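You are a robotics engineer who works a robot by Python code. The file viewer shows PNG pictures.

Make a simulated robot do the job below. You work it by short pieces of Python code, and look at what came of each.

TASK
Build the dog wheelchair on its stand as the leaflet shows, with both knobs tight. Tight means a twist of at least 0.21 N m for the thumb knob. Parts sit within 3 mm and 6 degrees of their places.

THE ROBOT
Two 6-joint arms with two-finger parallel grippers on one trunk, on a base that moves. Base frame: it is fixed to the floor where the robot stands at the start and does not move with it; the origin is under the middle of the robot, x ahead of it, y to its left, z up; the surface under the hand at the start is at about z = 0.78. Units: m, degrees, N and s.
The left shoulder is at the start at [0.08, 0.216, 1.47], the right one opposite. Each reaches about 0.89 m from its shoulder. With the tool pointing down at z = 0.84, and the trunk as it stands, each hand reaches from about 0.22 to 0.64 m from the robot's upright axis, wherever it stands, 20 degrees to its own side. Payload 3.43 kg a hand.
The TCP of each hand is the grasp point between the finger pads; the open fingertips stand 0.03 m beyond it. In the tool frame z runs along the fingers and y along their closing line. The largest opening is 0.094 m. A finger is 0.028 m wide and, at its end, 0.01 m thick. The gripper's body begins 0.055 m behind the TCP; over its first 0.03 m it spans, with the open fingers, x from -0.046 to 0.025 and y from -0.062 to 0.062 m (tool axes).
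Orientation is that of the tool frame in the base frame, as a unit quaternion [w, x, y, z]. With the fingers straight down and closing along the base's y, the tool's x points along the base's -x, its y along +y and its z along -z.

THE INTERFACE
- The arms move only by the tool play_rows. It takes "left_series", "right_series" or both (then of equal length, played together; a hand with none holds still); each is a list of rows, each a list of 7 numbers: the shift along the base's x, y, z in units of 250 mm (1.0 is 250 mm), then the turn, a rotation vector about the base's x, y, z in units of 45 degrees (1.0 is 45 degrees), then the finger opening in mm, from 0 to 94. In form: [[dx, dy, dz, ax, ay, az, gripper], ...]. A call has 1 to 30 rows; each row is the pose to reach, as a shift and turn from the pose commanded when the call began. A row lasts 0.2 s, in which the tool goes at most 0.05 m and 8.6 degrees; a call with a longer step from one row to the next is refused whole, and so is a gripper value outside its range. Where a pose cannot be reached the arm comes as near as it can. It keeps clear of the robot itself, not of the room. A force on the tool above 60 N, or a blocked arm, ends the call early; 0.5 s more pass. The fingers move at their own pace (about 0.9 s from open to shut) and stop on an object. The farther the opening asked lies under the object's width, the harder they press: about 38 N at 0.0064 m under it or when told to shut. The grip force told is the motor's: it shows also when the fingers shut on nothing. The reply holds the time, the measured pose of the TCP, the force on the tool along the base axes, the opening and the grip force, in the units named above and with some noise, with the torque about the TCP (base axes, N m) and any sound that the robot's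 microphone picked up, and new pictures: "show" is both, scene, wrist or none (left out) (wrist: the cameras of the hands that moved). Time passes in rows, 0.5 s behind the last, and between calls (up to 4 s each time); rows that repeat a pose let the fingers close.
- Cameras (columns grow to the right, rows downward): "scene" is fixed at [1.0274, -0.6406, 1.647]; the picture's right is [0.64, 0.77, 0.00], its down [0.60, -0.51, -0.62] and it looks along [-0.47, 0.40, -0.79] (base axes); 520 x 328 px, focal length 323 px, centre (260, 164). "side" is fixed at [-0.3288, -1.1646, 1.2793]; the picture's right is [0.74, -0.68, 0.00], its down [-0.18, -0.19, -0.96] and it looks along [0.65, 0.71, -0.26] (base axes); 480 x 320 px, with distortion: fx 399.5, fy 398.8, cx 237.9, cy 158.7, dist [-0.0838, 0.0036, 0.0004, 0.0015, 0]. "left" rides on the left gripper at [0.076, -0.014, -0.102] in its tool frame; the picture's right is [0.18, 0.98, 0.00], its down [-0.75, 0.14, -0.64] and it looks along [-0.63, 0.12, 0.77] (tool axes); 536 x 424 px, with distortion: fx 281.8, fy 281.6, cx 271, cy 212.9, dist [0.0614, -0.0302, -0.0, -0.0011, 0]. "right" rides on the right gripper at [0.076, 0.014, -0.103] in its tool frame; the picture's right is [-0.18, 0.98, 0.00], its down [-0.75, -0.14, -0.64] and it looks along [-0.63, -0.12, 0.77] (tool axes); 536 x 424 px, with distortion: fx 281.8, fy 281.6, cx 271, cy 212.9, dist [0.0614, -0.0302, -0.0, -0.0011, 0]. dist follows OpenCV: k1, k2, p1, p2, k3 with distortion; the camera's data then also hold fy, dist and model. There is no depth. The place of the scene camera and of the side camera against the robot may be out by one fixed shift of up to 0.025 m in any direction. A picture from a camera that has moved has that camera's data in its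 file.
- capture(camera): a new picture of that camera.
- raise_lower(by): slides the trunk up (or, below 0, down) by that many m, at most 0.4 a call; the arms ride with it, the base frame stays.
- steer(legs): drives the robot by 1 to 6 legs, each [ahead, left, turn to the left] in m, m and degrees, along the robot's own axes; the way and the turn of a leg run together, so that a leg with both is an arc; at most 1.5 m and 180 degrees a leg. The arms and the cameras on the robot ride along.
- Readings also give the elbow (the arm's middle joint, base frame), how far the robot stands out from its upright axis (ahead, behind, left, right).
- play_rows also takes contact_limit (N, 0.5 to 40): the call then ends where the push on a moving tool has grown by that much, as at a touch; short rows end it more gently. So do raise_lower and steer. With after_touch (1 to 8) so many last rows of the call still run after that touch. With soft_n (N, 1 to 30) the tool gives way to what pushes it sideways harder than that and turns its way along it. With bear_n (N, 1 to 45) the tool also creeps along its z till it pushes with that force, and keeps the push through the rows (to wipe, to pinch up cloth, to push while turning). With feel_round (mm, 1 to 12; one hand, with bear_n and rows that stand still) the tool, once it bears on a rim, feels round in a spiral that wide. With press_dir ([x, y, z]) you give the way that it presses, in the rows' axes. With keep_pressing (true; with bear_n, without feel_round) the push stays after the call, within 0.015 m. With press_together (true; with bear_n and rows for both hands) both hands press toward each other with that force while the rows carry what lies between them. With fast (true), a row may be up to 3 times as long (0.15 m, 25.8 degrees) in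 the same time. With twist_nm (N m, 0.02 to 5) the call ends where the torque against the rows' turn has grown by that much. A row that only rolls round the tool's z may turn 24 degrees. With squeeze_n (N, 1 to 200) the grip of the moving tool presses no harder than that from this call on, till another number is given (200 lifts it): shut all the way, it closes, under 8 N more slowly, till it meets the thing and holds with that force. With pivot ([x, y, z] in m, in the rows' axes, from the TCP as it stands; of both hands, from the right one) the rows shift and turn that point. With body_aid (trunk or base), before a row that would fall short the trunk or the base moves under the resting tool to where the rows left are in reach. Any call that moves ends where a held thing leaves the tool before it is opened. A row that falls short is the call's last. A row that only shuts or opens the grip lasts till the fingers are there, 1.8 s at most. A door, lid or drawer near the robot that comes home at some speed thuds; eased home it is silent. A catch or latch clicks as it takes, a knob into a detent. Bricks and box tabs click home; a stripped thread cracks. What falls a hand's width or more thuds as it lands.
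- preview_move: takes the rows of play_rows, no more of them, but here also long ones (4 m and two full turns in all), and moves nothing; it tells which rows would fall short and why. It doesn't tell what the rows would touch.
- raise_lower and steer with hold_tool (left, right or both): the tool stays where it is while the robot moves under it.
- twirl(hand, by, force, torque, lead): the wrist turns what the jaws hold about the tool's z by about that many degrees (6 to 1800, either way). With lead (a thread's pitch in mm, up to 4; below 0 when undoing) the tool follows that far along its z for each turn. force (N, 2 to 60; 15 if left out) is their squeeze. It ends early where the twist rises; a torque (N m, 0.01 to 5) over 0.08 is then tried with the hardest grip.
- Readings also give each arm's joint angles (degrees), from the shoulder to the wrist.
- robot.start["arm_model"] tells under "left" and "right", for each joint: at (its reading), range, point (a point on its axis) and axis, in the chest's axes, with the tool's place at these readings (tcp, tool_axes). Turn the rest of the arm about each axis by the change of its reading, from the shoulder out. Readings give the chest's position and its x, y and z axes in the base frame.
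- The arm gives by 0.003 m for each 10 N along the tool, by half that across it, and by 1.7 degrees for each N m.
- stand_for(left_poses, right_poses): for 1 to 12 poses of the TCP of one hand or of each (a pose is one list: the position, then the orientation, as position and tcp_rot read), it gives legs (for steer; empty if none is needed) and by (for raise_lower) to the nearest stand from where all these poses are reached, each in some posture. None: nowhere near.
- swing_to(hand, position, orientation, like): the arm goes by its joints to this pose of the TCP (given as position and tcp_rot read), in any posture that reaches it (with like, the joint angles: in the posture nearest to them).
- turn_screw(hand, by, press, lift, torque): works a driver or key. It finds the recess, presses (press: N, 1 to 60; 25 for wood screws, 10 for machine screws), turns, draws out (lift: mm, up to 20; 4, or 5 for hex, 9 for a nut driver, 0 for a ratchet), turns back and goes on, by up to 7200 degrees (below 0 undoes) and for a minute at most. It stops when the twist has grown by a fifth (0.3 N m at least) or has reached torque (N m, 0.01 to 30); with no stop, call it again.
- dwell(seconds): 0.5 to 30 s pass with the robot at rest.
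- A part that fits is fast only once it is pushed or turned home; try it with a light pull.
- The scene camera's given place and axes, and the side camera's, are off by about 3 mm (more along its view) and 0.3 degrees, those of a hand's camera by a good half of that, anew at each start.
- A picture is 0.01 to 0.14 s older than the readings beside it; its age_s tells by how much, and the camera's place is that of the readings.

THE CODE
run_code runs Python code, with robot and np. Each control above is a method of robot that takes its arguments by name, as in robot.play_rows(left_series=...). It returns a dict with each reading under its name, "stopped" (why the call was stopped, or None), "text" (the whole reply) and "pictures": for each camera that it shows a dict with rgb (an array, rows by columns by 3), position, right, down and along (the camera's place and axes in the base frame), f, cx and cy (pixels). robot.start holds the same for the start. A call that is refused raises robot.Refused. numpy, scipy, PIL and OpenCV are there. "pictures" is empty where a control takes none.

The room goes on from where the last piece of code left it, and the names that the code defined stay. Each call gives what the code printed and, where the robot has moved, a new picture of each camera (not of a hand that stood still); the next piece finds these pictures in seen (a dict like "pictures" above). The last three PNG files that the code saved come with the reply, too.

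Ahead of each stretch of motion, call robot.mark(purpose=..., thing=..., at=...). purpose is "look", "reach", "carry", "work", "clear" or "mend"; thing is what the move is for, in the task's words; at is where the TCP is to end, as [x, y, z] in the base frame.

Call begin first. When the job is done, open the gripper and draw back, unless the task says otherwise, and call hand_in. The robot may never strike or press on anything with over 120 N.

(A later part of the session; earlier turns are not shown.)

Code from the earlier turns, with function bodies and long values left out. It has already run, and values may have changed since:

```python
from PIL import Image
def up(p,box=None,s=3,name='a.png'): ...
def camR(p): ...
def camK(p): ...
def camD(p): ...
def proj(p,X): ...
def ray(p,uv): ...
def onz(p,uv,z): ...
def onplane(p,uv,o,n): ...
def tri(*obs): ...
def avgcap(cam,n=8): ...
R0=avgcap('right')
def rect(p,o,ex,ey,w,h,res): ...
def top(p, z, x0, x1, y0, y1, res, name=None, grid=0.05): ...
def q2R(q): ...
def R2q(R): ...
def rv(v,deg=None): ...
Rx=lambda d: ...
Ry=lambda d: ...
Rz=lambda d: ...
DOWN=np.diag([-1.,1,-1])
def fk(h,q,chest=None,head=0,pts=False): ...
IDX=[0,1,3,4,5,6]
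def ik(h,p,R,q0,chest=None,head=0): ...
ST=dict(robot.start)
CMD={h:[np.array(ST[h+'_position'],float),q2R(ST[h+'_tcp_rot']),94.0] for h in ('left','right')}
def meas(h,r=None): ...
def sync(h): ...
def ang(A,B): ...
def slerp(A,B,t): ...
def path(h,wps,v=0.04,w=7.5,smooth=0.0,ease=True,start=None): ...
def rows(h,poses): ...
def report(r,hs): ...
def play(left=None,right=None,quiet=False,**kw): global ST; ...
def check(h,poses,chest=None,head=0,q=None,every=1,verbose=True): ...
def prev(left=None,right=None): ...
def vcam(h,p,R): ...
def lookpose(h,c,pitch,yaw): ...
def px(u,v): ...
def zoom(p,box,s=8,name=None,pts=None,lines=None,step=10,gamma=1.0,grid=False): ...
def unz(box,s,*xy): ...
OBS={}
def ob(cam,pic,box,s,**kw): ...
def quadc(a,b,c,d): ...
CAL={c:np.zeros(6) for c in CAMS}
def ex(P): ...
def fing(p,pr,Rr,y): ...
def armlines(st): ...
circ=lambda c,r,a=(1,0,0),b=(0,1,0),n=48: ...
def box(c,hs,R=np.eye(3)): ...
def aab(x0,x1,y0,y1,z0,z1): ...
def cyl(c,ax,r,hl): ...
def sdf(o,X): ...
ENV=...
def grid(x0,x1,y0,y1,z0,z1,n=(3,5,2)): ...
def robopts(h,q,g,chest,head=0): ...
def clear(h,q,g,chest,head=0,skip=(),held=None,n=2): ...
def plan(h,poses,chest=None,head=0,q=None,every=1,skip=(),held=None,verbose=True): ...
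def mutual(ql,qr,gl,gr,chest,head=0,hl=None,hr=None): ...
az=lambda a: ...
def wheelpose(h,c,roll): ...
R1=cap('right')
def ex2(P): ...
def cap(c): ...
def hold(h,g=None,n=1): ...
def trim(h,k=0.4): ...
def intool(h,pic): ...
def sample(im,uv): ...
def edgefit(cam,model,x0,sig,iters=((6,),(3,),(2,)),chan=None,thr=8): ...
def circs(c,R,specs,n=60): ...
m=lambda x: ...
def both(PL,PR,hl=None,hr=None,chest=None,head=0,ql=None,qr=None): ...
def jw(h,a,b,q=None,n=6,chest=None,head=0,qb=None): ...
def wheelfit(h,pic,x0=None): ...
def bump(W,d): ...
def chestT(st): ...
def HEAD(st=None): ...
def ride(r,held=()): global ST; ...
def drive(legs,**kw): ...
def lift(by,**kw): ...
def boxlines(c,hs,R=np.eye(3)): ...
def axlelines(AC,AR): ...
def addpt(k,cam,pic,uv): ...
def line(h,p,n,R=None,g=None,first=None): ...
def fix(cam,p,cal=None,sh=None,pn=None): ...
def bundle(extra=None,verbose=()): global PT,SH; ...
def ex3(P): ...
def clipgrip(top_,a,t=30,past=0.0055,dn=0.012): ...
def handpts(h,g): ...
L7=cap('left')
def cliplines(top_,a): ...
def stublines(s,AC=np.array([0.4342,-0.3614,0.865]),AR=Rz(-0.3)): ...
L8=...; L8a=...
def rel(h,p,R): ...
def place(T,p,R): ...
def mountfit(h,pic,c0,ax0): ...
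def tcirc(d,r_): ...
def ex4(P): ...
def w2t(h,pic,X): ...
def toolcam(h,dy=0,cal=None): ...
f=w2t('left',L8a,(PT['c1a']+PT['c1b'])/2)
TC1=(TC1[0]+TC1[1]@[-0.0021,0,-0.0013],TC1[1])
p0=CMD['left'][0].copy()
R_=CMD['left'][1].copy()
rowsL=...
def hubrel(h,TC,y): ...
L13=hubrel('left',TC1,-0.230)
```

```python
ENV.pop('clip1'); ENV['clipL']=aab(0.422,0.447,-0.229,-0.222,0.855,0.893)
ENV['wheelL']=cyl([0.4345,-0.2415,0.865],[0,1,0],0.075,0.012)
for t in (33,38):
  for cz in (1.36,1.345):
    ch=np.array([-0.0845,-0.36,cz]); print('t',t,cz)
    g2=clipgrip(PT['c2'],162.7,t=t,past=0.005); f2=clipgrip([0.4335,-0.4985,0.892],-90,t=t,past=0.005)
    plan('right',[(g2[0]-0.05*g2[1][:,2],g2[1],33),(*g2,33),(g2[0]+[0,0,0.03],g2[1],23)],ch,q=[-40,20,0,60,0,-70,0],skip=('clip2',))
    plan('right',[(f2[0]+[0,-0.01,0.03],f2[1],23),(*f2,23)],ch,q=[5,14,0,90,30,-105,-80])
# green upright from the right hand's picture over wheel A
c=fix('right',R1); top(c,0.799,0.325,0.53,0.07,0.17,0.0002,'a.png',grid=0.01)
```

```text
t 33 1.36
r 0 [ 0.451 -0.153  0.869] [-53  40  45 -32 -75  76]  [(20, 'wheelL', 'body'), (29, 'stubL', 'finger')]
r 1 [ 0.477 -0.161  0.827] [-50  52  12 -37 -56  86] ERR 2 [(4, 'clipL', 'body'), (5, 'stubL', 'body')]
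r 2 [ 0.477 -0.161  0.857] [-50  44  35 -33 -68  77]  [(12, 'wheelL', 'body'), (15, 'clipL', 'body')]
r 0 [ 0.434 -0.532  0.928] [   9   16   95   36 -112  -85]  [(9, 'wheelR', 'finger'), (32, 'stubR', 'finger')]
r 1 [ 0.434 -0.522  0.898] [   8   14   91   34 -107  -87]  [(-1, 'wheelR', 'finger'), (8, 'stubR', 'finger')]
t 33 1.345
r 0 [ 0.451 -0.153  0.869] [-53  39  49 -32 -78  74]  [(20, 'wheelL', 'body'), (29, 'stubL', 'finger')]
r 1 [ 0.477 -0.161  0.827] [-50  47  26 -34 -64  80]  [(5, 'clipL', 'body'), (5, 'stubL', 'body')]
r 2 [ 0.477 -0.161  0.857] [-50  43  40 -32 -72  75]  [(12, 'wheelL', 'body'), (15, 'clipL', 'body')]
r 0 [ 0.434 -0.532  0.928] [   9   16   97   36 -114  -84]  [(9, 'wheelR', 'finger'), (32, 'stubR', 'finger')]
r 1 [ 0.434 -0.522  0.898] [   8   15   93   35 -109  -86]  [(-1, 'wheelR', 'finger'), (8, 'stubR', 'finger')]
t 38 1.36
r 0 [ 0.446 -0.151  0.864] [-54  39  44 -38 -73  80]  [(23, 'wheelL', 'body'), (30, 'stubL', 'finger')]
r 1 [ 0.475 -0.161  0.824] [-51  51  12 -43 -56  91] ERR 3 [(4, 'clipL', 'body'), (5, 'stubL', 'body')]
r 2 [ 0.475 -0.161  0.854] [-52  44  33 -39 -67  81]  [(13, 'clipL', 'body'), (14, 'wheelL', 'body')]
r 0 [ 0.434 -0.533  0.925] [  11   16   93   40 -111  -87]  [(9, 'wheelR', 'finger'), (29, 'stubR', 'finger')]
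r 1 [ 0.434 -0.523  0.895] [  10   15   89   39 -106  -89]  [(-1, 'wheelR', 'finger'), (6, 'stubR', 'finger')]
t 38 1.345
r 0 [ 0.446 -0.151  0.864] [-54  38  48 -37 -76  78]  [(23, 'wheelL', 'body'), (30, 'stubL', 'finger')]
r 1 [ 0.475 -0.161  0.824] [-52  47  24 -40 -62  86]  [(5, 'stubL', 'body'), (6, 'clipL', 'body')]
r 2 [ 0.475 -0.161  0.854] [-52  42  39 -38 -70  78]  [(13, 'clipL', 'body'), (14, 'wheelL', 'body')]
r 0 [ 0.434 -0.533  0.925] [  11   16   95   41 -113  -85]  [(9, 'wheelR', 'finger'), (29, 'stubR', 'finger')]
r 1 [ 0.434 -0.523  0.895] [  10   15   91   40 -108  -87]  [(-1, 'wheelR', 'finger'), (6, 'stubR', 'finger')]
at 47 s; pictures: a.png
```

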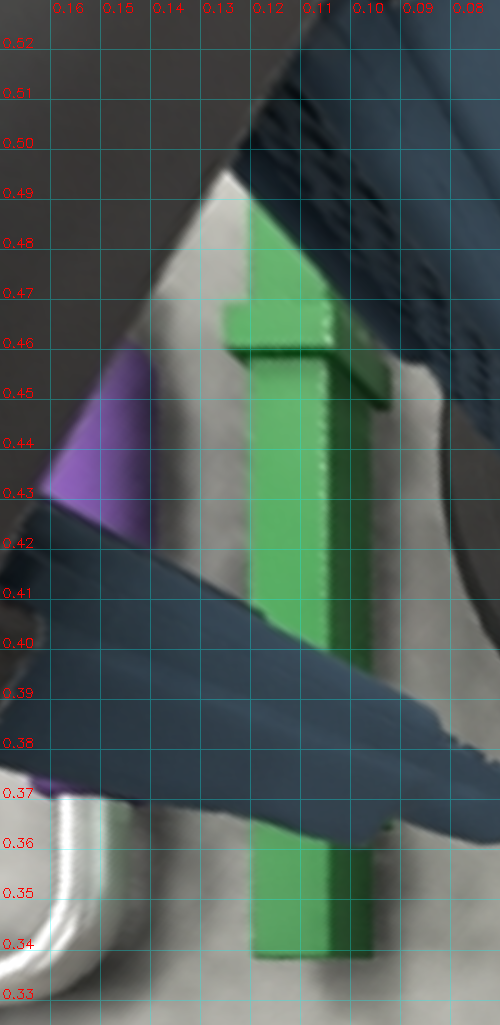

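```python
def handpts(h,g):
    w=g/2000; s=1 if h=='right' else -1
    F=[grid(-.014,.014,a*w,a*(w+t),z,z,(4,2,1)) for a in(1,-1) for z,t in((0.03,0.01),(0.02,0.012),(0.01,0.014),(0.003,0.02),(-0.01,0.02),(-0.025,0.022),(-0.04,0.022),(-0.055,0.022))]
    B=[grid(-.025,.025,-.062,.062,-.11,-.055,(6,7,7)),grid(-.046,-.046,-.045,.045,-.11,-.055,(1,5,4)),grid(.062,.10,s*.014-.016,s*.014+.016,-.135,-.095,(3,2,3))]
    return np.vstack(F),np.vstack(B)
for k,x in (('wallA',0.0062),('wallB',-0.0062),('wallC',-0.042),('wallD',-0.054)): ENV[k]=box(np.r_[(PT['c2']+x*az(-17.3))[:2],0.79],[0.0025,0.014,0.005],Rz(-17.3))
for t,cz in ((45,1.335),(45,1.325)):
    ch=np.array([-0.0845,-0.36,cz]); print('t',t,cz)
    g2=clipgrip(PT['c2'],162.7,t=t,past=0.0055,dn=0.009); f2=clipgrip([0.4335,-0.4985,0.892],-90,t=t,past=0.0055,dn=0.009)
    q=plan('right',[(g2[0]-0.04*g2[1][:,2]+[0,0.005,0],g2[1],33),(*g2,33),(g2[0]+[0,0,0.02],g2[1],23)],ch,q=[-40,20,0,60,0,-70,0],skip=('clip2',))
    print(clear('right',ik('right',*g2,q,ch)[0],33,ch,n=8))
    plan('right',[(f2[0]+[0,-0.01,0.03],f2[1],23),(*f2,23)],ch,q=[5,14,0,90,30,-105,-80])
GU=np.array([0.4885,0.1115,0.813])
q=plan('left',[(GU+[0,0,0.07],DOWN,26),(GU,DOWN,26)],ch,q=[-20,20,0,60,0,-90,0])
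RU=np.c_[[0,0,-1],[1,0,0],[0,-1,0]].astype(float); print(np.linalg.det(RU))
plan('left',[(np.array([0.434,-0.4465+0.021,1.005+d]),RU,16) for d in(0.05,0.03,0)],ch,q=[10,10,0,80,85,-100,-60]);
```

```text
t 45 1.335
r 0 [ 0.447 -0.147  0.852] [-56  39  43 -45 -73  84]  [(26, 'wallC', 'finger'), (27, 'wallD', 'finger')]
r 1 [ 0.474 -0.16   0.824] [-53  45  27 -48 -64  90]  [(5, 'stubL', 'body'), (5, 'wallB', 'finger')]
r 2 [ 0.474 -0.16   0.844] [-53  41  37 -46 -68  84]  [(11, 'clipL', 'body'), (16, 'wheelL', 'body')]
[(5, 'clip2', 'finger'), (5, 'stubL', 'body'), (5, 'wallB', 'finger'), (9, 'clipL', 'body'), (12, 'wallA', 'finger'), (13, 'table', 'finger'), (16, 'wallC', 'finger'), (16, 'wheelL', 'body')]
r 0 [ 0.434 -0.534  0.924] [  13   17   93   48 -113  -85]  [(8, 'wheelR', 'finger'), (28, 'stubR', 'finger')]
r 1 [ 0.434 -0.524  0.894] [  12   15   89   47 -109  -88]  [(-2, 'wheelR', 'finger'), (5, 'stubR', 'finger')]
t 45 1.325
r 0 [ 0.447 -0.147  0.852] [-56  38  46 -45 -75  82]  [(26, 'wallC', 'finger'), (27, 'wallD', 'finger')]
r 1 [ 0.474 -0.16   0.824] [-53  43  33 -47 -66  87]  [(5, 'stubL', 'body'), (5, 'wallB', 'finger')]
r 2 [ 0.474 -0.16   0.844] [-53  40  41 -45 -70  82]  [(11, 'clipL', 'body'), (16, 'wheelL', 'body')]
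[(5, 'clip2', 'finger'), (5, 'stubL', 'body'), (5, 'wallB', 'finger'), (9, 'clipL', 'body'), (12, 'wallA', 'finger'), (13, 'table', 'finger'), (16, 'wallC', 'finger'), (16, 'wheelL', 'body')]
r 0 [ 0.434 -0.534  0.924] [  13   17   94   49 -114  -84]  [(8, 'wheelR', 'finger'), (28, 'stubR', 'finger')]
r 1 [ 0.434 -0.524  0.894] [  12   16   91   47 -110  -87]  [(-2, 'wheelR', 'finger'), (5, 'stubR', 'finger')]
l 0 [0.488 0.112 0.883] [  27   35   68    0 -104  -27]  [(53, 'green', 'finger'), (53, 'yoke', 'finger')]
l 1 [0.488 0.112 0.813] [ 27  35  56   0 -91 -27]  [(-1, 'green', 'finger'), (0, 'yoke', 'finger')]
1.0
l 0 [ 0.434 -0.426  1.055] [-10  16  93  87 -81 -71]  [(40, 'wheelL', 'body'), (73, 'axle', 'body')]
l 1 [ 0.434 -0.426  1.035] [-10  15  91  87 -81 -74]  [(37, 'wheelL', 'body'), (53, 'axle', 'body')]
l 2 [ 0.434 -0.426  1.005] [-10  14  86  88 -80 -79]  [(22, 'wheelL', 'fore'), (23, 'axle', 'body')]
at 47 s; pictures: none, as the robot has not moved
```

```python
def vet(h,P,chest=None,held=None,skip=(),q=None,show=True):
    chest=np.array(ST['chest position'] if chest is None else chest,float); q=np.array(ST[h+'_joint angles'] if q is None else q,float); o=[]; dq=0
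    for i,ps in enumerate(P):
        q0=q; q,e=ik(h,ps[0],ps[1],q,chest,HEAD()); o.append((e,clear(h,q,ps[2],chest,HEAD(),skip,held,1)[0],q[5])); dq=max(dq,np.abs(q-q0).max())
    if show: print(h,'rows',len(P),'ikerr %.1f'%max(x[0] for x in o),'j6 %.0f'%min(x[2] for x in o),'dq %.0f'%dq,'q',np.round(q[IDX]),' '.join('%d:%s'%(x[1][0],x[1][1][:6]+'/'+x[1][2][:2]) for x in o))
    return max(x[0] for x in o)<1.5
g2=clipgrip(PT['c2']+0.001*az(72.7),162.7,t=35,past=0.005,dn=0.011); pre2=(g2[0]-0.045*g2[1][:,2]+[0,0.008,0],g2[1],33)
up35=np.array([0,0,0.035])
pl,Rl,_=CMD['left']; pr,Rr,_=CMD['right']
PL=path('left',[(pl-0.035*Rl[:,2],None,33),(pl+[0.01,0.08,0.04],slerp(Rl,DOWN,0.25),30),(GU+[0,0,0.07]+up35,DOWN,26)],smooth=1.2,v=0.035,start=[pl,Rl,33])
Rm=slerp(Rr,g2[1],0.55)
PR=path('right',[(pr+[0,-0.047,0],None,29),(pr+[0,-0.045,0.05],slerp(Rr,g2[1],0.12)),([0.45,-0.42,1.02],slerp(Rr,g2[1],0.5),33),([0.45,-0.22,1.0],slerp(Rr,g2[1],0.9)),([0.447,-0.147,0.965],g2[1]),(pre2[0]+up35,g2[1],33)],smooth=1.0,v=0.035,start=[pr,Rr,29])
print(vet('left',PL),vet('right',PR)); both(PL,PR)
```

```text
left rows 15 ikerr 0.0 j6 -110 dq 5 q [  27.   35.   65.   -0. -100.  -27.] 6:clipL/fi 27:clipL/fi 44:clipL/fi 61:clipL/fi 80:clipL/fi 100:stubL/fi 111:leafle/fi 107:leafle/fi 105:leafle/fi 109:red/fi 102:green/fi 93:green/fi 89:green/fi 88:green/fi 88:green/fi
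right rows 20 ikerr 0.0 j6 -109 dq 13 q [-53.  41.  44. -34. -75.  77.] -1:wheelR/fi 19:wheelR/fi 24:wheelR/fi 18:wheelR/fi 16:wheelR/fi 21:wheelR/fi 31:wheelR/fi 43:wheelR/fi 59:wheelR/fi 78:wheelR/fi 84:wheelL/fi 60:wheelL/fi 43:wheelL/fi 29:wheelL/fi 21:wheelL/fi 20:wheelL/fi 37:wheelL/fi 44:wheelL/fi 42:wheelL/bo 35:wheelL/bo
True True
mutual (42, 'fore', 'fore', 18) end (44, 'fore', 'fore', 19)
at 47 s; pictures: none, as the robot has not moved
```

```python
robot.mark(purpose='clear',thing='first clip and right wheel',at=(pr+[0,-0.047,0]).tolist())
r=play(left=hold('left',33),right=hold('right',29))
robot.mark(purpose='reach',thing='second clip',at=g2[0].tolist())
r=play(left=PL,right=PR)
for h in CMD: trim(h)
R7=cap('right');L14=cap('left')
r=lift(-0.035)
R8=cap('right');L15=cap('left')
zoom(fix('right',R8),(220,70,330,220),8,'a.png',lines=cliplines(PT['c2'],162.7))
top(fix('left',L15),0.799,0.40,0.54,0.06,0.18,0.00015,'b.png',grid=0.01)
```

```text
left p [ 0.4361 -0.2023  0.8971] err [-0.3 -1.  -1.9] ang 0.4 F [0.3, -0.6, 0.0] T [0.0, -0.02, -0.01] w 0.0329 gf 0.1 q [5.3, 14.4, 0.0, 89.0, 30.7, -104.5, -88.3]
right p [ 0.4456 -0.5042  0.9291] err [ 0.6 -1.3  1.1] ang 0.8 F [-0.5, 0.0, 0.6] T [-0.03, 0.01, 0.02] w 0.0293 gf 0.0 q [16.9, 22.9, 0.0, 49.8, 84.7, -105.6, -7.7]
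t 47.4 chest [-0.0843, -0.3598, 1.3805] stopped: None ["left joints allow a turn about the tool's z of: [80.0, -260.0]", "right joints allow a turn about the tool's z of: [180.0, -160.0]"]
left p [0.4879 0.1113 0.9171] err [-0.6 -0.2 -0.9] ang 0.3 F [0.8, -0.5, -0.2] T [0.01, 0.04, 0.04] w 0.0259 gf 0.1 q [27.1, 34.4, 0.0, 65.8, -0.1, -100.4, -27.5]
right p [ 0.4521 -0.1458  0.8998] err [ 0.4 -1.7  1. ] ang 1.0 F [0.7, -0.2, -0.1] T [0.01, -0.01, -0.02] w 0.0324 gf 0.0 q [-53.2, 39.7, 0.0, 46.7, -33.9, -75.3, 75.7]
t 52.0 chest [-0.0844, -0.3595, 1.3805] stopped: None ["left joints allow a turn about the tool's z of: [140.0, -200.0]", "right joints allow a turn about the tool's z of: [90.0, -240.0]"]
left p [0.489  0.1109 0.8807] err [ 0.6 -0.2 -3. ] ang 0.2 F [-0.3, 0.6, 0.3] T [0.01, -0.01, -0.02] w 0.0259 gf 0.1 q [27.0, 34.5, 0.0, 65.3, -0.1, -99.9, -27.5]
right p [ 0.4525 -0.1447  0.8643] err [ 0.5  0.4 -0.9] ang 0.5 F [0.3, 0.7, -0.3] T [0.02, 0.01, 0.01] w 0.0324 gf 0.0 q [-53.2, 39.9, 0.0, 45.9, -33.9, -74.8, 76.1]
t 53.1 chest [-0.0844, -0.3599, 1.3462] stopped: None []
head 0.25209980298189943 [-0.0857, -0.3631, 0.4]
at 53 s; pictures: scene, right, left, side, a.png, b.png
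```

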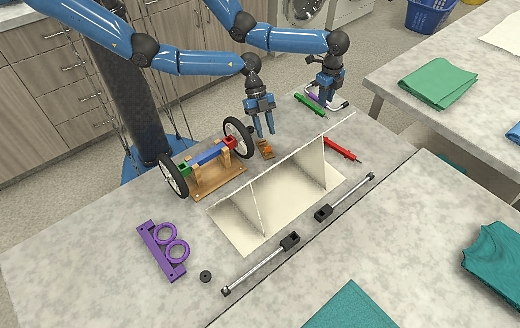

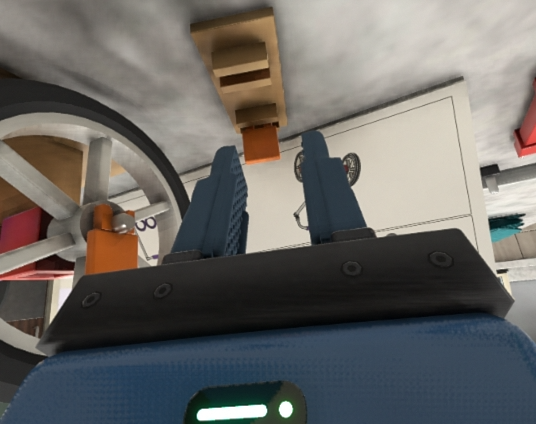

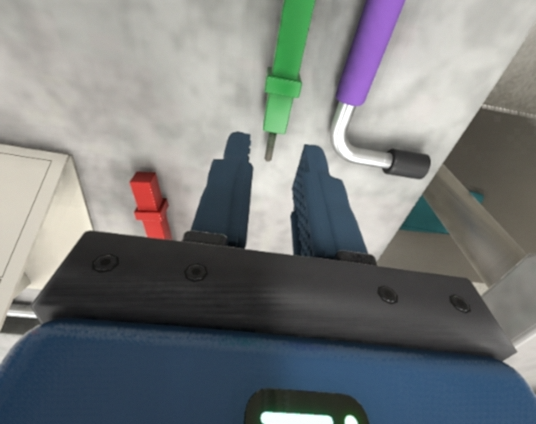

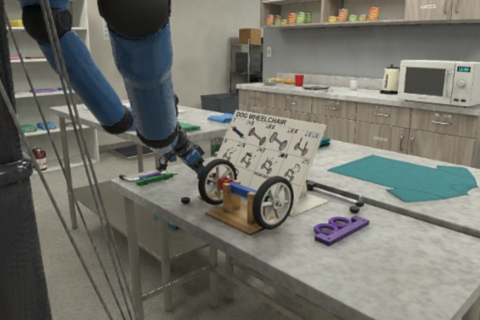

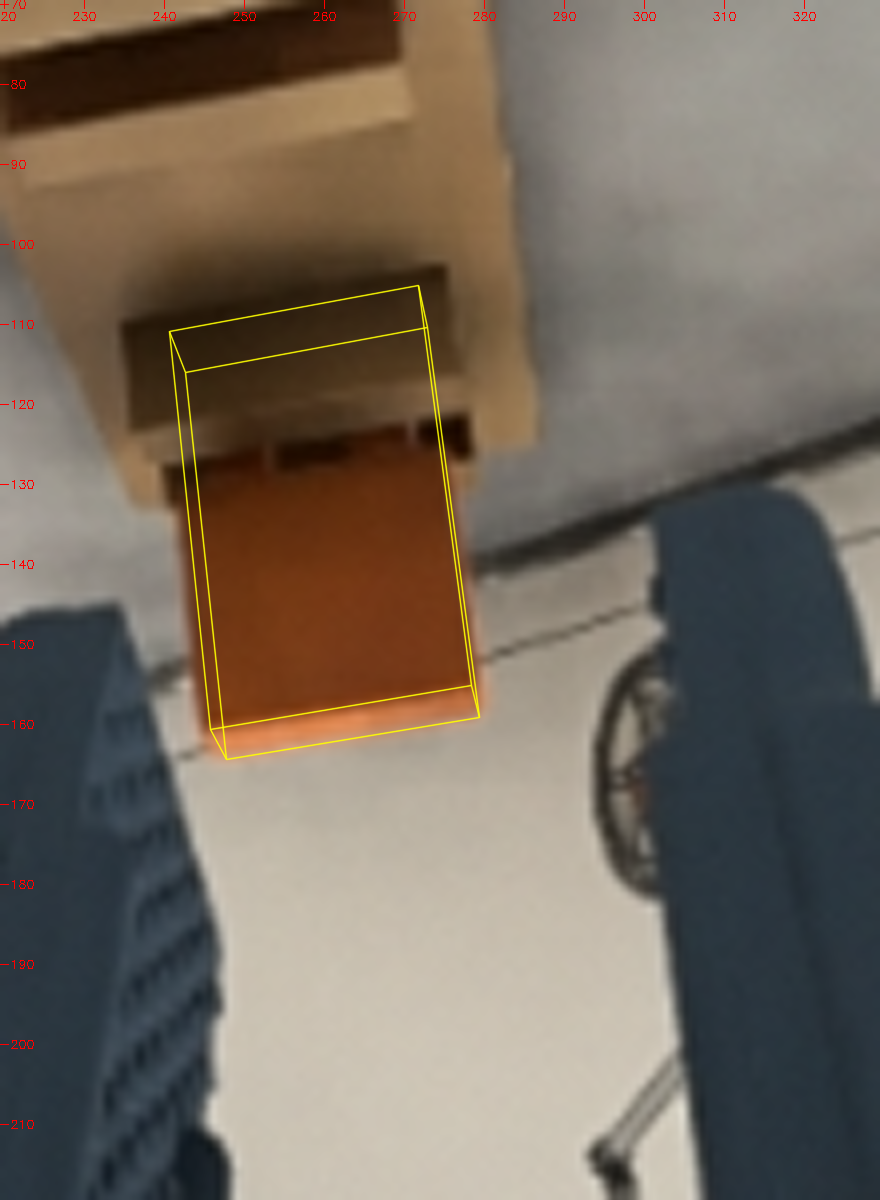

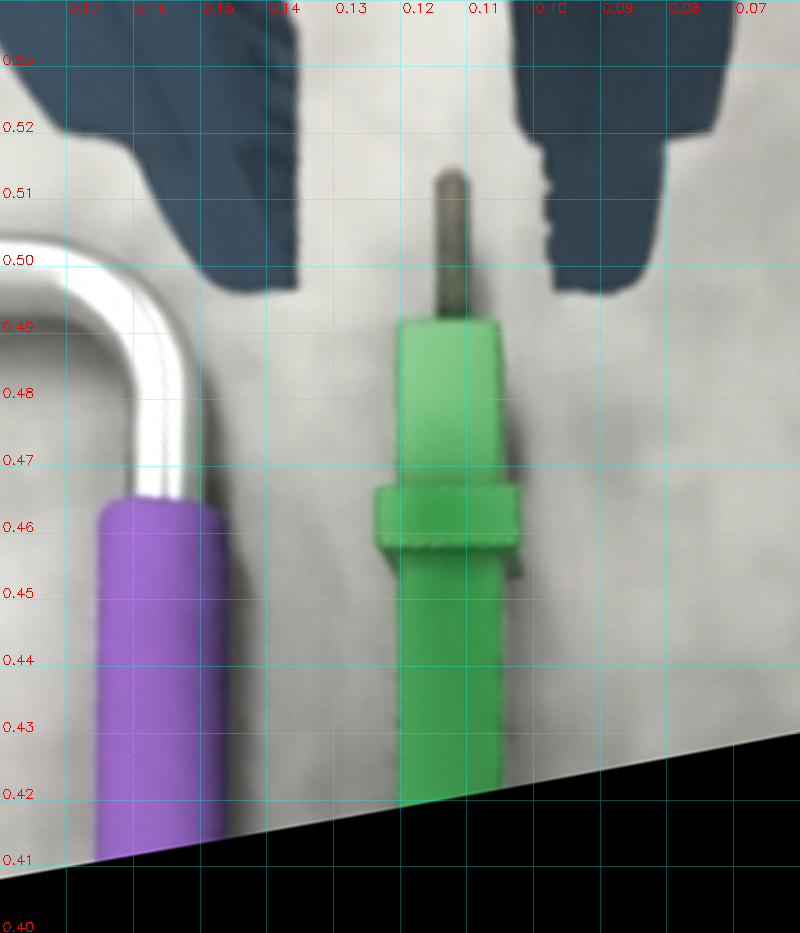

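```python
GU=np.array([0.4830,0.1125,0.8135])
print(vet('left',[(GU,DOWN,24)],skip=('green',)),vet('right',[(*g2,33)],skip=('clip2',))); both([(GU,DOWN,24)],[(*g2,33)])
r=play(left=path('left',[(GU+[0,0,0.02],DOWN,24)],v=0.025),right=path('right',[(g2[0]-0.02*g2[1][:,2]+[0,0.003,0],g2[1],33)],v=0.015))
for h in CMD: trim(h,0.3)
r=play(left=line('left',GU,4,DOWN),right=line('right',g2[0],4,g2[1]),contact_limit=4)
if not r['stopped']:
    for h in CMD: trim(h,0.3)
    R9=cap('right'); L16=cap('left')
    zoom(fix('right',R9),(205,40,325,220),8,'a.png',lines=cliplines(PT['c2'],162.7),gamma=0.7)
```

```text
left rows 1 ikerr 0.0 j6 -88 dq 12 q [ 27.  35.  53.  -0. -88. -28.] 0:yoke/fi
right rows 1 ikerr 0.0 j6 -63 dq 20 q [-51.  47.  26. -37. -63.  82.] 5:wallB/fi
True True
mutual (72, 'fore', 'fore', 0) end (72, 'fore', 'fore', 0)
left p [0.4814 0.1115 0.8321] err [-1.6 -1.  -1.4] ang 0.3 F [0.3, -1.5, -0.7] T [0.02, -0.01, 0.02] w 0.0239 gf 0.1 q [27.4, 33.4, 0.0, 58.5, -0.2, -91.9, -27.7]
right p [ 0.4657 -0.1541  0.8421] err [ 0.4 -0.7 -1.2] ang 0.3 F [0.1, 0.8, 0.2] T [0.02, -0.02, -0.01] w 0.0324 gf 0.0 q [-51.7, 42.6, 0.0, 37.0, -34.8, -69.5, 78.5]
t 54.4 chest [-0.0831, -0.3592, 1.3463] stopped: None ["left joints allow a turn about the tool's z of: [140.0, -200.0]", "right joints allow a turn about the tool's z of: [90.0, -250.0]"]
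left p [0.4819 0.1118 0.8316] err [-1.1 -0.7 18.1] ang 0.3 F [0.0, -0.2, 0.2] T [0.0, -0.03, 0.0] w 0.0238 gf 0.1 q [27.3, 33.5, 0.0, 58.1, -0.3, -91.6, -27.7]
right p [ 0.466  -0.1537  0.8418] err [-10.3   6.1  14.8] ang 0.3 F [0.2, 0.0, -0.2] T [-0.01, 0.0, -0.01] w 0.0324 gf 0.0 q [-51.6, 42.8, 0.0, 36.5, -34.8, -69.2, 78.6]
t 55.3 chest [-0.0834, -0.3594, 1.3463] stopped: stopped in row 2 (left hand): the force on the tool changed by as much as was asked; the commanded pose now lies on the row's line, as far along as the tool got ["left joints allow a turn about the tool's z of: [140.0, -200.0]", "right joints allow a turn about the tool's z of: [90.0, -250.0]", "stopped in row 2 (left hand): the force on the tool changed by as much as was asked; the commanded pose now lies on the row's line, as far along as the tool got"]
at 55 s; pictures: scene, right, left, side
```

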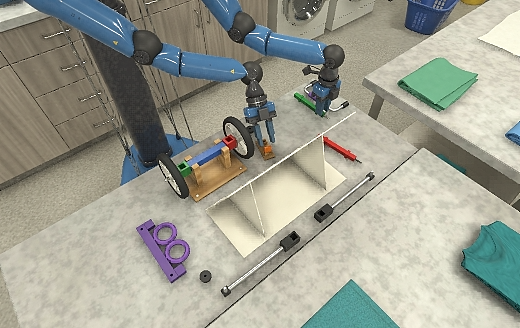

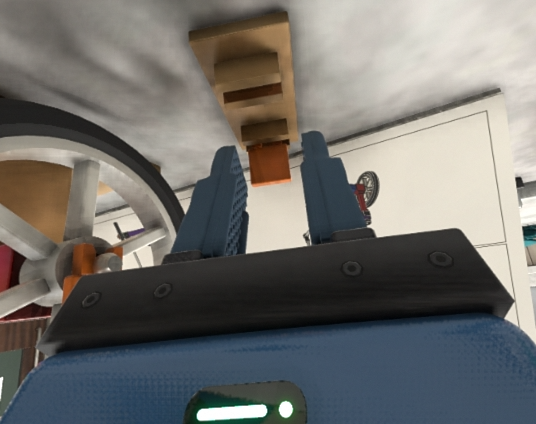

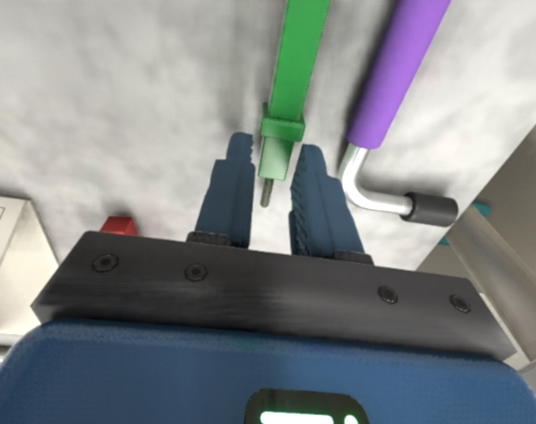

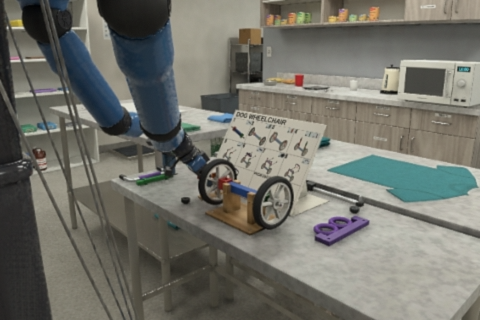

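```python
L16=seen['left']; R9a=seen['right']
def tooltop(h,pic,z,x0,x1,y0,y1,res,name,grid=0.005):
    return top(intool(h,pic),z,x0,x1,y0,y1,res,name,grid)
a=tooltop('left',L16,0.030,-0.04,0.05,-0.03,0.03,0.0001,None,0.01); b=tooltop('left',L16,0.033,-0.04,0.05,-0.03,0.03,0.0001,None,0.01)
Image.fromarray(np.hstack([a,b])).save('a.png')
```

```text
at 55 s; pictures: a.png
```

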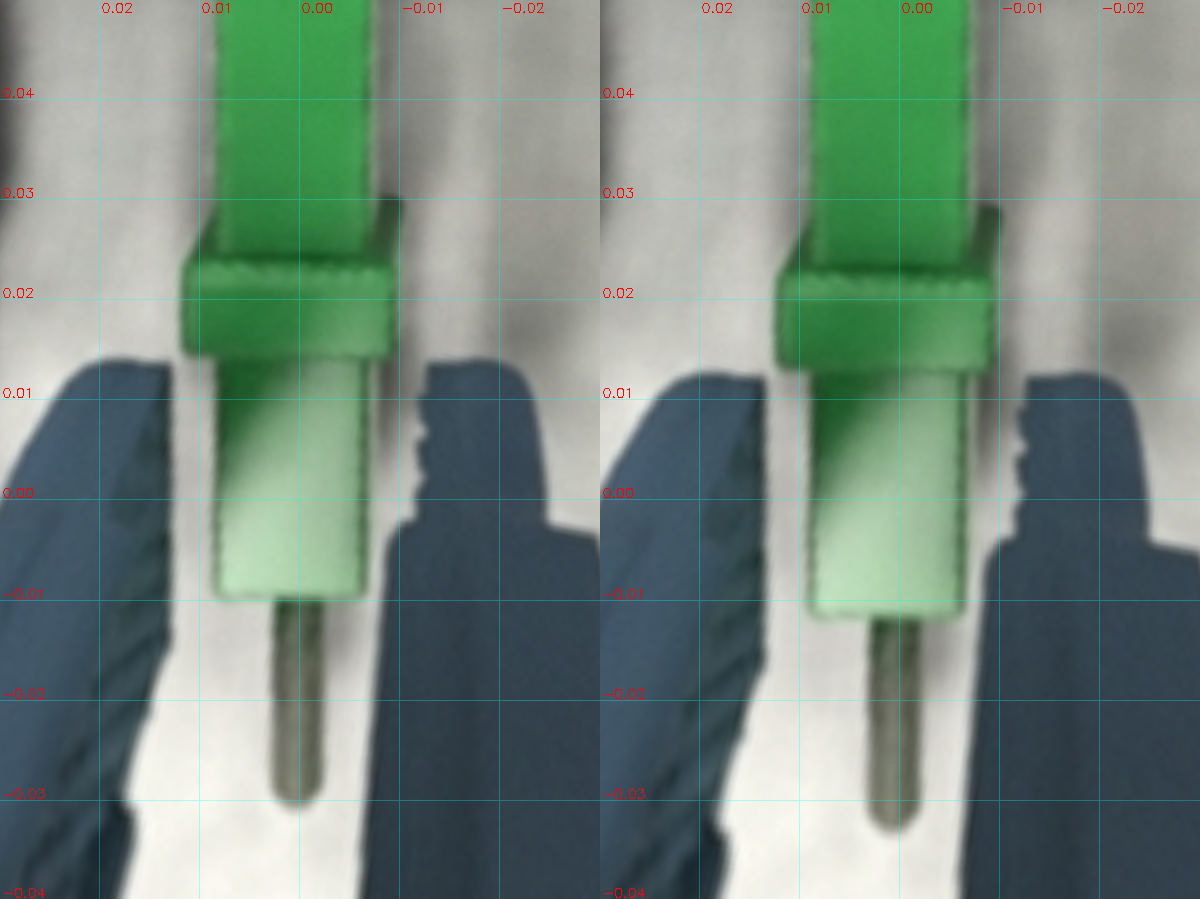

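```python
GU=np.array([CMD['left'][0][0]+0.0027,CMD['left'][0][1]+0.001,0.8135])
r=play(left=[(CMD['left'][0]+[0.0027,0.001,0.001],DOWN,24)]+[(GU+[0,0,d],DOWN,24) for d in (0.014,0.009,0.0045,0)],right=line('right',g2[0],5,g2[1]),contact_limit=4)
if not r['stopped']:
    for h in CMD: trim(h,0.4)
    R9=cap('right'); L17=cap('left')
    zoom(fix('right',R9),(205,40,325,220),8,'a.png',lines=cliplines(PT['c2'],162.7),gamma=0.7)
```

```text
left p [0.4849 0.1141 0.8126] err [ 0.3  1.3 -0.9] ang 0.5 F [-0.6, -0.4, 0.3] T [0.0, 0.02, 0.0] w 0.0239 gf 0.1 q [27.7, 35.1, 0.0, 52.0, 0.4, -87.4, -28.0]
right p [ 0.4763 -0.1602  0.8259] err [ 0.  -0.4 -1.1] ang 0.2 F [0.7, -0.4, 0.8] T [0.0, -0.02, 0.0] w 0.0324 gf 0.1 q [-50.5, 46.2, 0.0, 26.9, -36.4, -63.9, 82.0]
t 56.8 chest [-0.0829, -0.3592, 1.3463] stopped: None ["left joints allow a turn about the tool's z of: [140.0, -200.0]", "right joints allow a turn about the tool's z of: [90.0, -250.0]"]
at 57 s; pictures: scene, right, left, side, a.png
```

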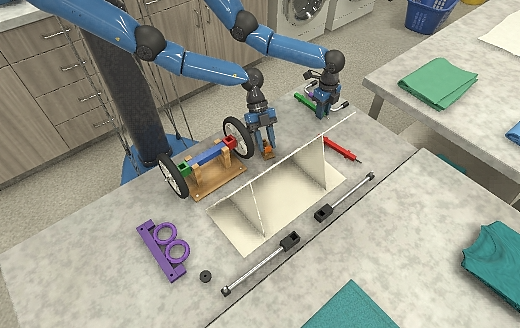

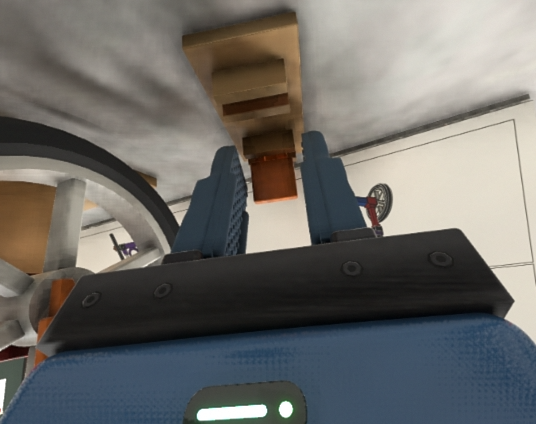

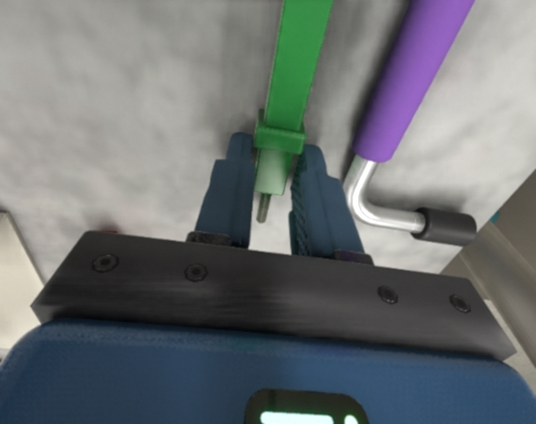

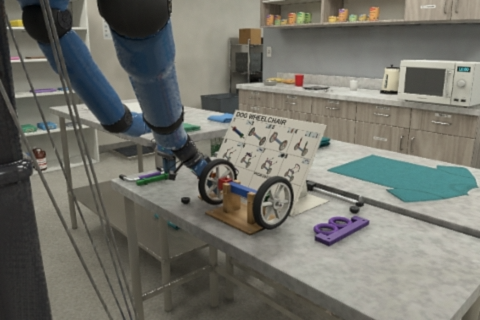

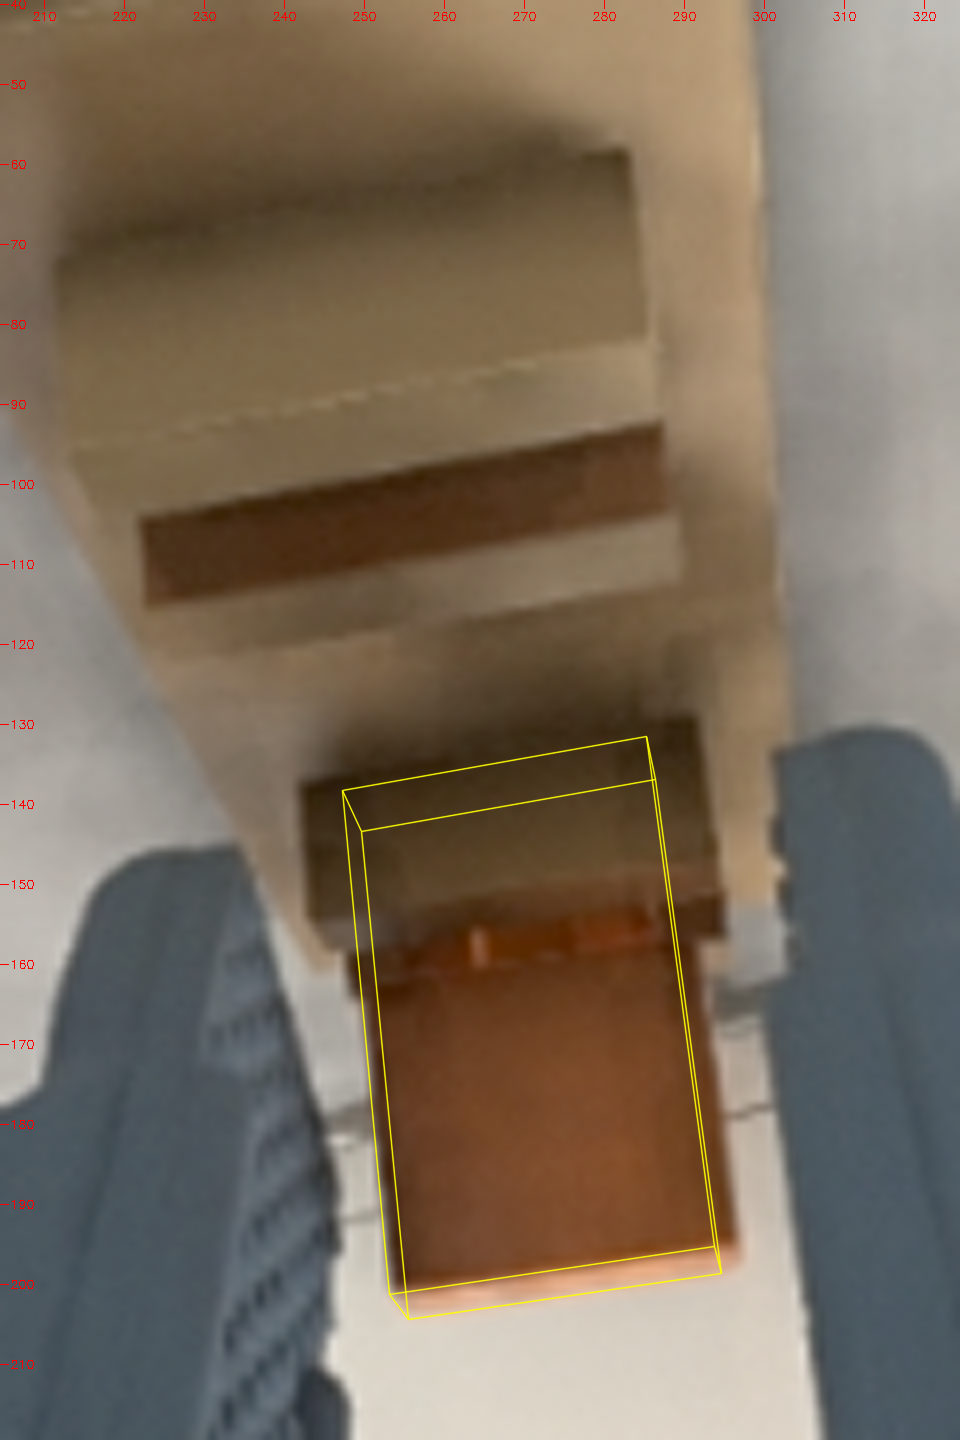

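```python
r=play(left=hold('left',0),right=hold('right',0))
R10=cap('right'); L18=cap('left')
Image.fromarray(np.hstack([zoom(R8,(185,0,305,210),6,step=10,gamma=0.6),zoom(R9,(178,0,308,210),6,step=10,gamma=0.6)])).save('a.png')
Image.fromarray(np.hstack([zoom(p,(240,140,305,212),10,step=5,gamma=0.6) for p in (R9,R10)])).save('b.png')
```

```text
left p [0.4845 0.1138 0.8129] err [-0.2  0.5 -0.2] ang 0.3 F [0.6, 0.8, 0.0] T [0.0, -0.04, -0.01] w 0.0151 gf 38.0 q [27.7, 35.0, 0.0, 52.3, 0.4, -87.5, -28.0]
right p [ 0.4765 -0.16    0.8263] err [ 0.2 -0.  -0.2] ang 0.2 F [0.7, 0.2, 1.2] T [-0.04, -0.05, 0.0] w 0.0227 gf 37.4 q [-50.5, 46.4, 0.0, 26.7, -36.4, -63.8, 82.0]
t 57.6 chest [-0.0831, -0.3593, 1.3463] stopped: None ["left joints allow a turn about the tool's z of: [140.0, -200.0]", "right joints allow a turn about the tool's z of: [90.0, -250.0]"]
at 58 s; pictures: scene, right, left, side, a.png, b.png
```

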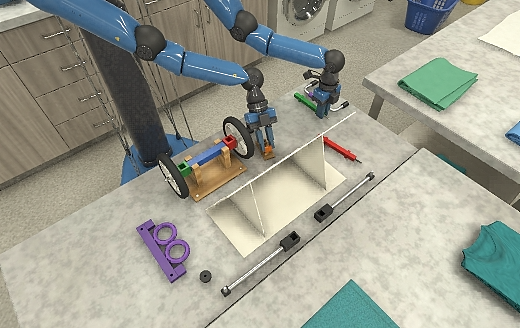

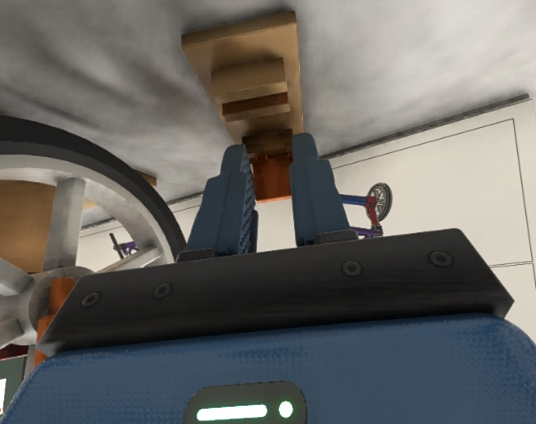

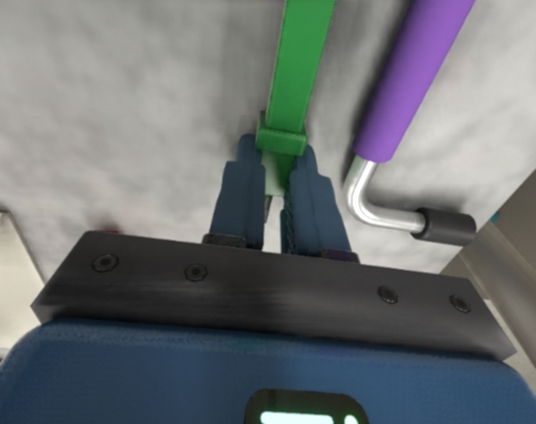

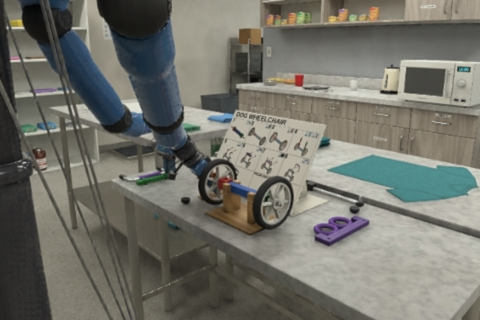

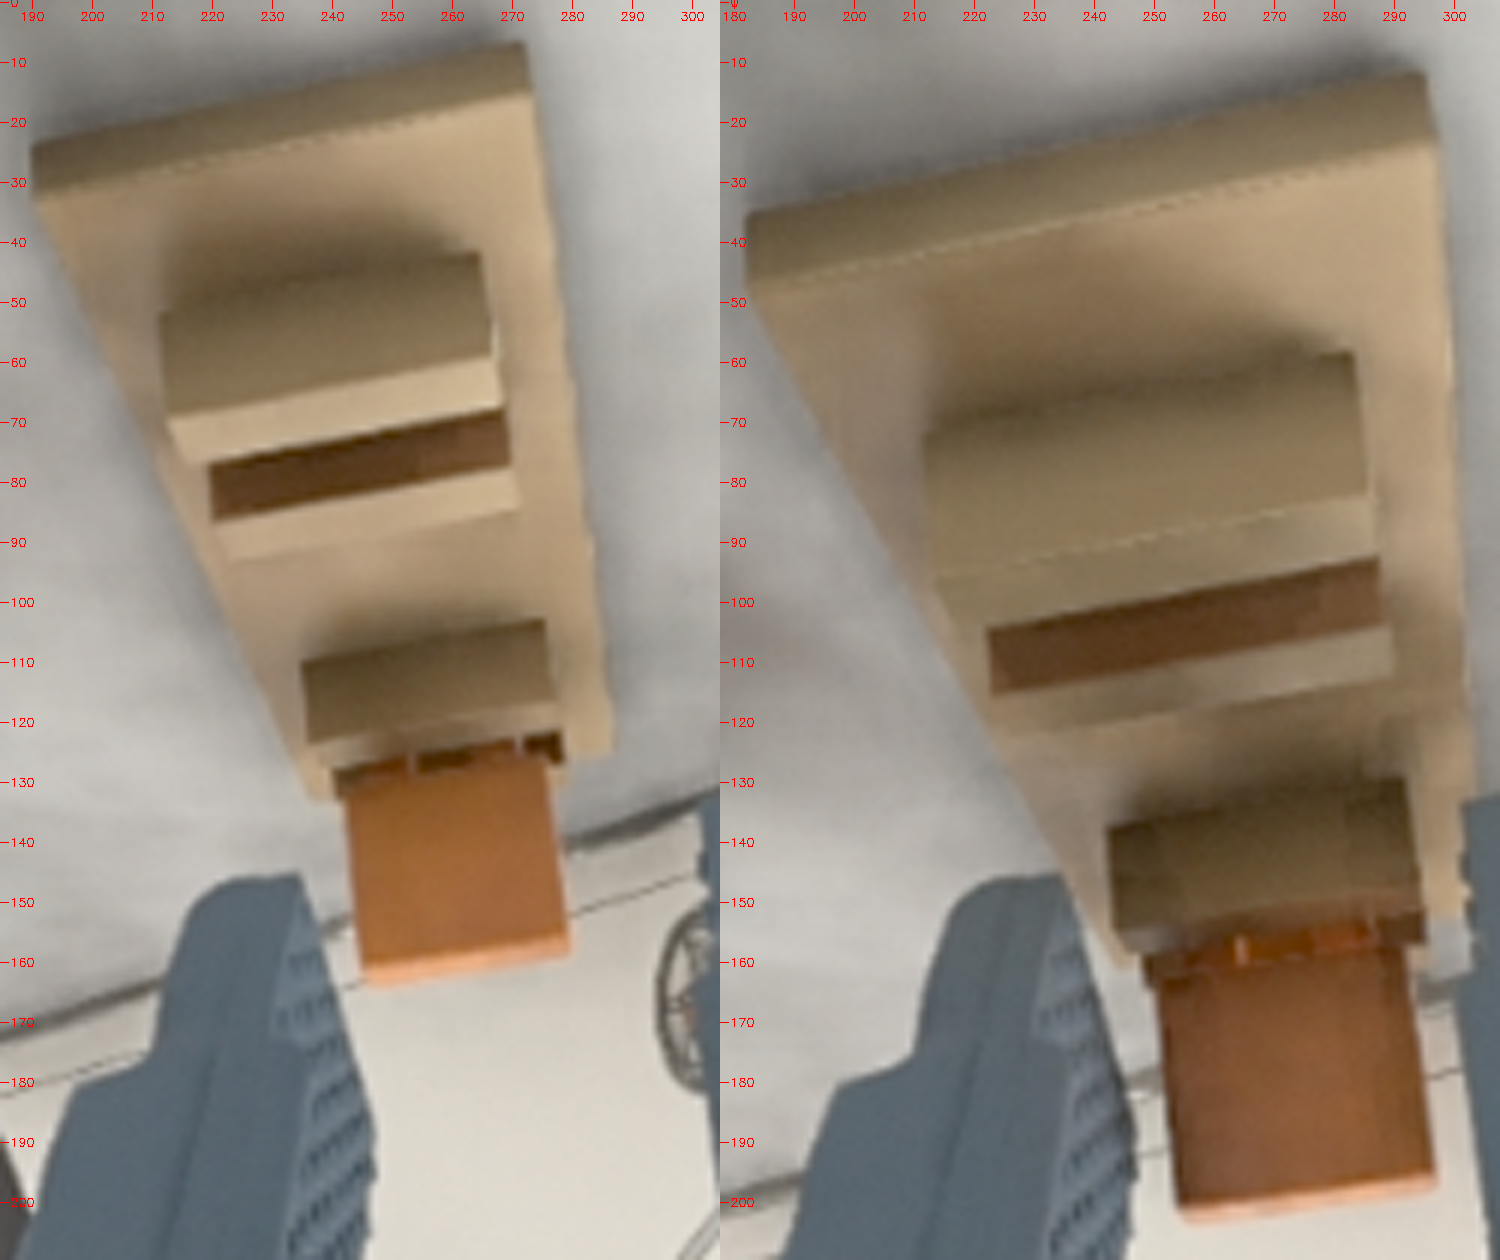

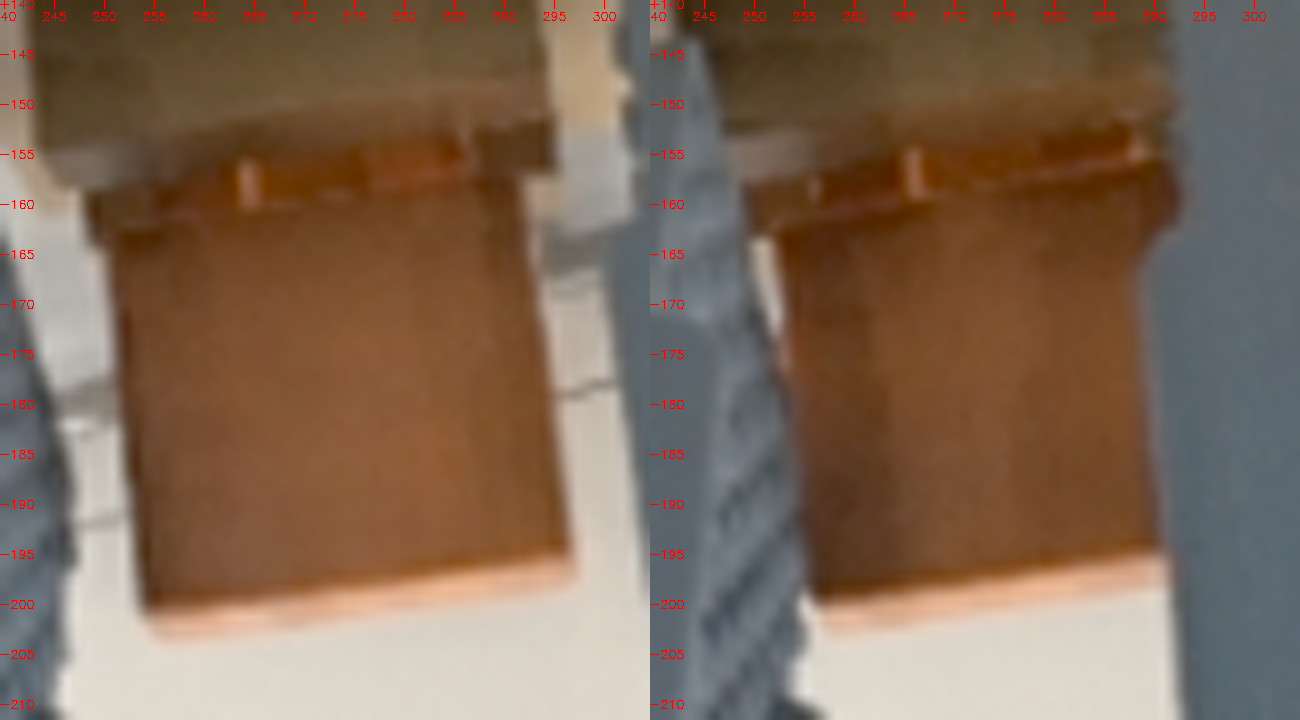

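```python
ob('right',R8,(185,0),6,h1=(33,197),h2=(532,92),h3=(306,800),h4=(613,753),c2a=(360,968),c2b=(570,930))
ob('right',R9,(178,0),6,h1=(27,290),h2=(716,140),h3=(398,968)); ob('right',R9,(0,0),1,c2a=(253.6,200.6),c2b=(297.1,195.1))
bundle(ex4,['h1','h2','h3','h4','c2a','c2b'])
f=w2t('right',R9,(PT['c2a']+PT['c2b'])/2); Rc=CMD['right'][1].T@Rz(162.7)
TC2=(f-0.003*Rc[:,0],Rc); TC2[0][1]=0.0; print(TC2, rel('right',PT['c2'],Rz(162.7))[0], 'width',np.linalg.norm(PT['c2a']-PT['c2b']))
for k in('wallA','wallB','wallC','wallD','clip2'): ENV.pop(k)
ENV['holder']=box([0.475,-0.160,0.7875],[0.045,0.02,0.0075],Rz(-17.3))
pi=place(TC2,[0.4338,-0.4995,0.915],Rz(-90.3))
pr,Rr,_=CMD['right']
Rm=Ry(-25)@DOWN
PR=path('right',[(pr+[0,0.002,0.025],None),(pr+[-0.005,0.012,0.09],None),([0.46,-0.17,0.985],slerp(Rr,Rm,0.3)),([0.45,-0.33,1.005],Rz(40)@Ry(-25)@DOWN),([0.44,-0.50,0.995],slerp(Rz(40)@Ry(-25)@DOWN,pi[1],0.7)),(pi[0]+[0,-0.018,0.025],slerp(Rm,pi[1],0.97)),pi],v=0.035,smooth=1)
HC=TC2[0]+grid(-.003,.003,-.012,.012,-0.036,0,(2,2,3))@TC2[1].T
print(vet('right',PR,held=HC,skip=('holder',)))
```

```text
shift [ -0.1553  -1.131  -11.2844] {'scene': ([-0.2, -0.5, 1.2], [-0.07, -0.05, -0.13]), 'side': ([0.6, 0.3, 1.2], [-0.07, 0.04, -0.07]), 'left': ([-0.9, 1.2, -0.0], [-0.0, -0.0, -0.05]), 'right': ([-0.4, 0.9, -0.1], [0.01, 0.0, 0.02])}
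h1 [ 0.4269 -0.1653  0.7852] [('scene', [-0.1, -0.1]), ('side', [0.1, 0.2]), ('left', [-0.4, -0.2]), ('left', [0.2, 0.4]), ('right', [0.4, 0.3]), ('right', [-0.0, -0.2]), ('right', [-0.1, 0.0])]
h2 [ 0.4389 -0.1276  0.7853] [('side', [-0.1, -0.4]), ('left', [0.1, -0.1]), ('left', [-0.0, -0.4]), ('right', [-0.0, -0.1]), ('right', [-0.0, -0.1]), ('right', [0.1, 0.3])]
h3 [ 0.5116 -0.1929  0.7853] [('scene', [-0.6, -0.6]), ('left', [0.1, -0.4]), ('right', [-0.3, 0.2]), ('right', [0.8, 0.3]), ('right', [-0.3, -0.2])]
h4 [ 0.5241 -0.1554  0.7854] [('right', [-0.4, 0.1]), ('scene', [0.2, -0.4]), ('right', [0.1, -0.3])]
c2a [ 0.4923 -0.1782  0.8211] [('left', [-0.0, 0.6]), ('right', [0.4, -0.0]), ('right', [-0.2, -0.2]), ('right', [-0.1, 0.2])]
c2b [ 0.4992 -0.1558  0.8213] [('left', [0.4, 0.1]), ('right', [0.2, 0.1]), ('right', [-0.4, 0.5]), ('right', [-0.1, -0.5])]
(array([-0.0155,  0.    ,  0.0182]), array([[ 0.8197, -0.0009, -0.5728],
       [-0.0014, -1.    , -0.0004],
       [-0.5728,  0.0011, -0.8197]])) [-0.0164 -0.0007  0.0178] width 0.023475410057150436
right rows 21 ikerr 0.2 j6 -115 dq 10 q [   9.   15.   96.   38. -112.  -84.] 13:clipL/bo 20:wheelL/bo 33:wheelL/bo 49:wheelL/bo 43:wheelL/he 31:wheelL/he 18:wheelL/he 18:wheelL/he 17:wheelL/he 19:wheelL/he 30:wheelL/he 49:wheelL/he 74:wheelL/he 75:axle/he 61:wheelR/fi 35:wheelR/fi 15:wheelR/he -1:wheelR/he 3:wheelR/fi 7:wheelR/fi -1:wheelR/fi
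True
at 58 s; pictures: none, as the robot has not moved
```

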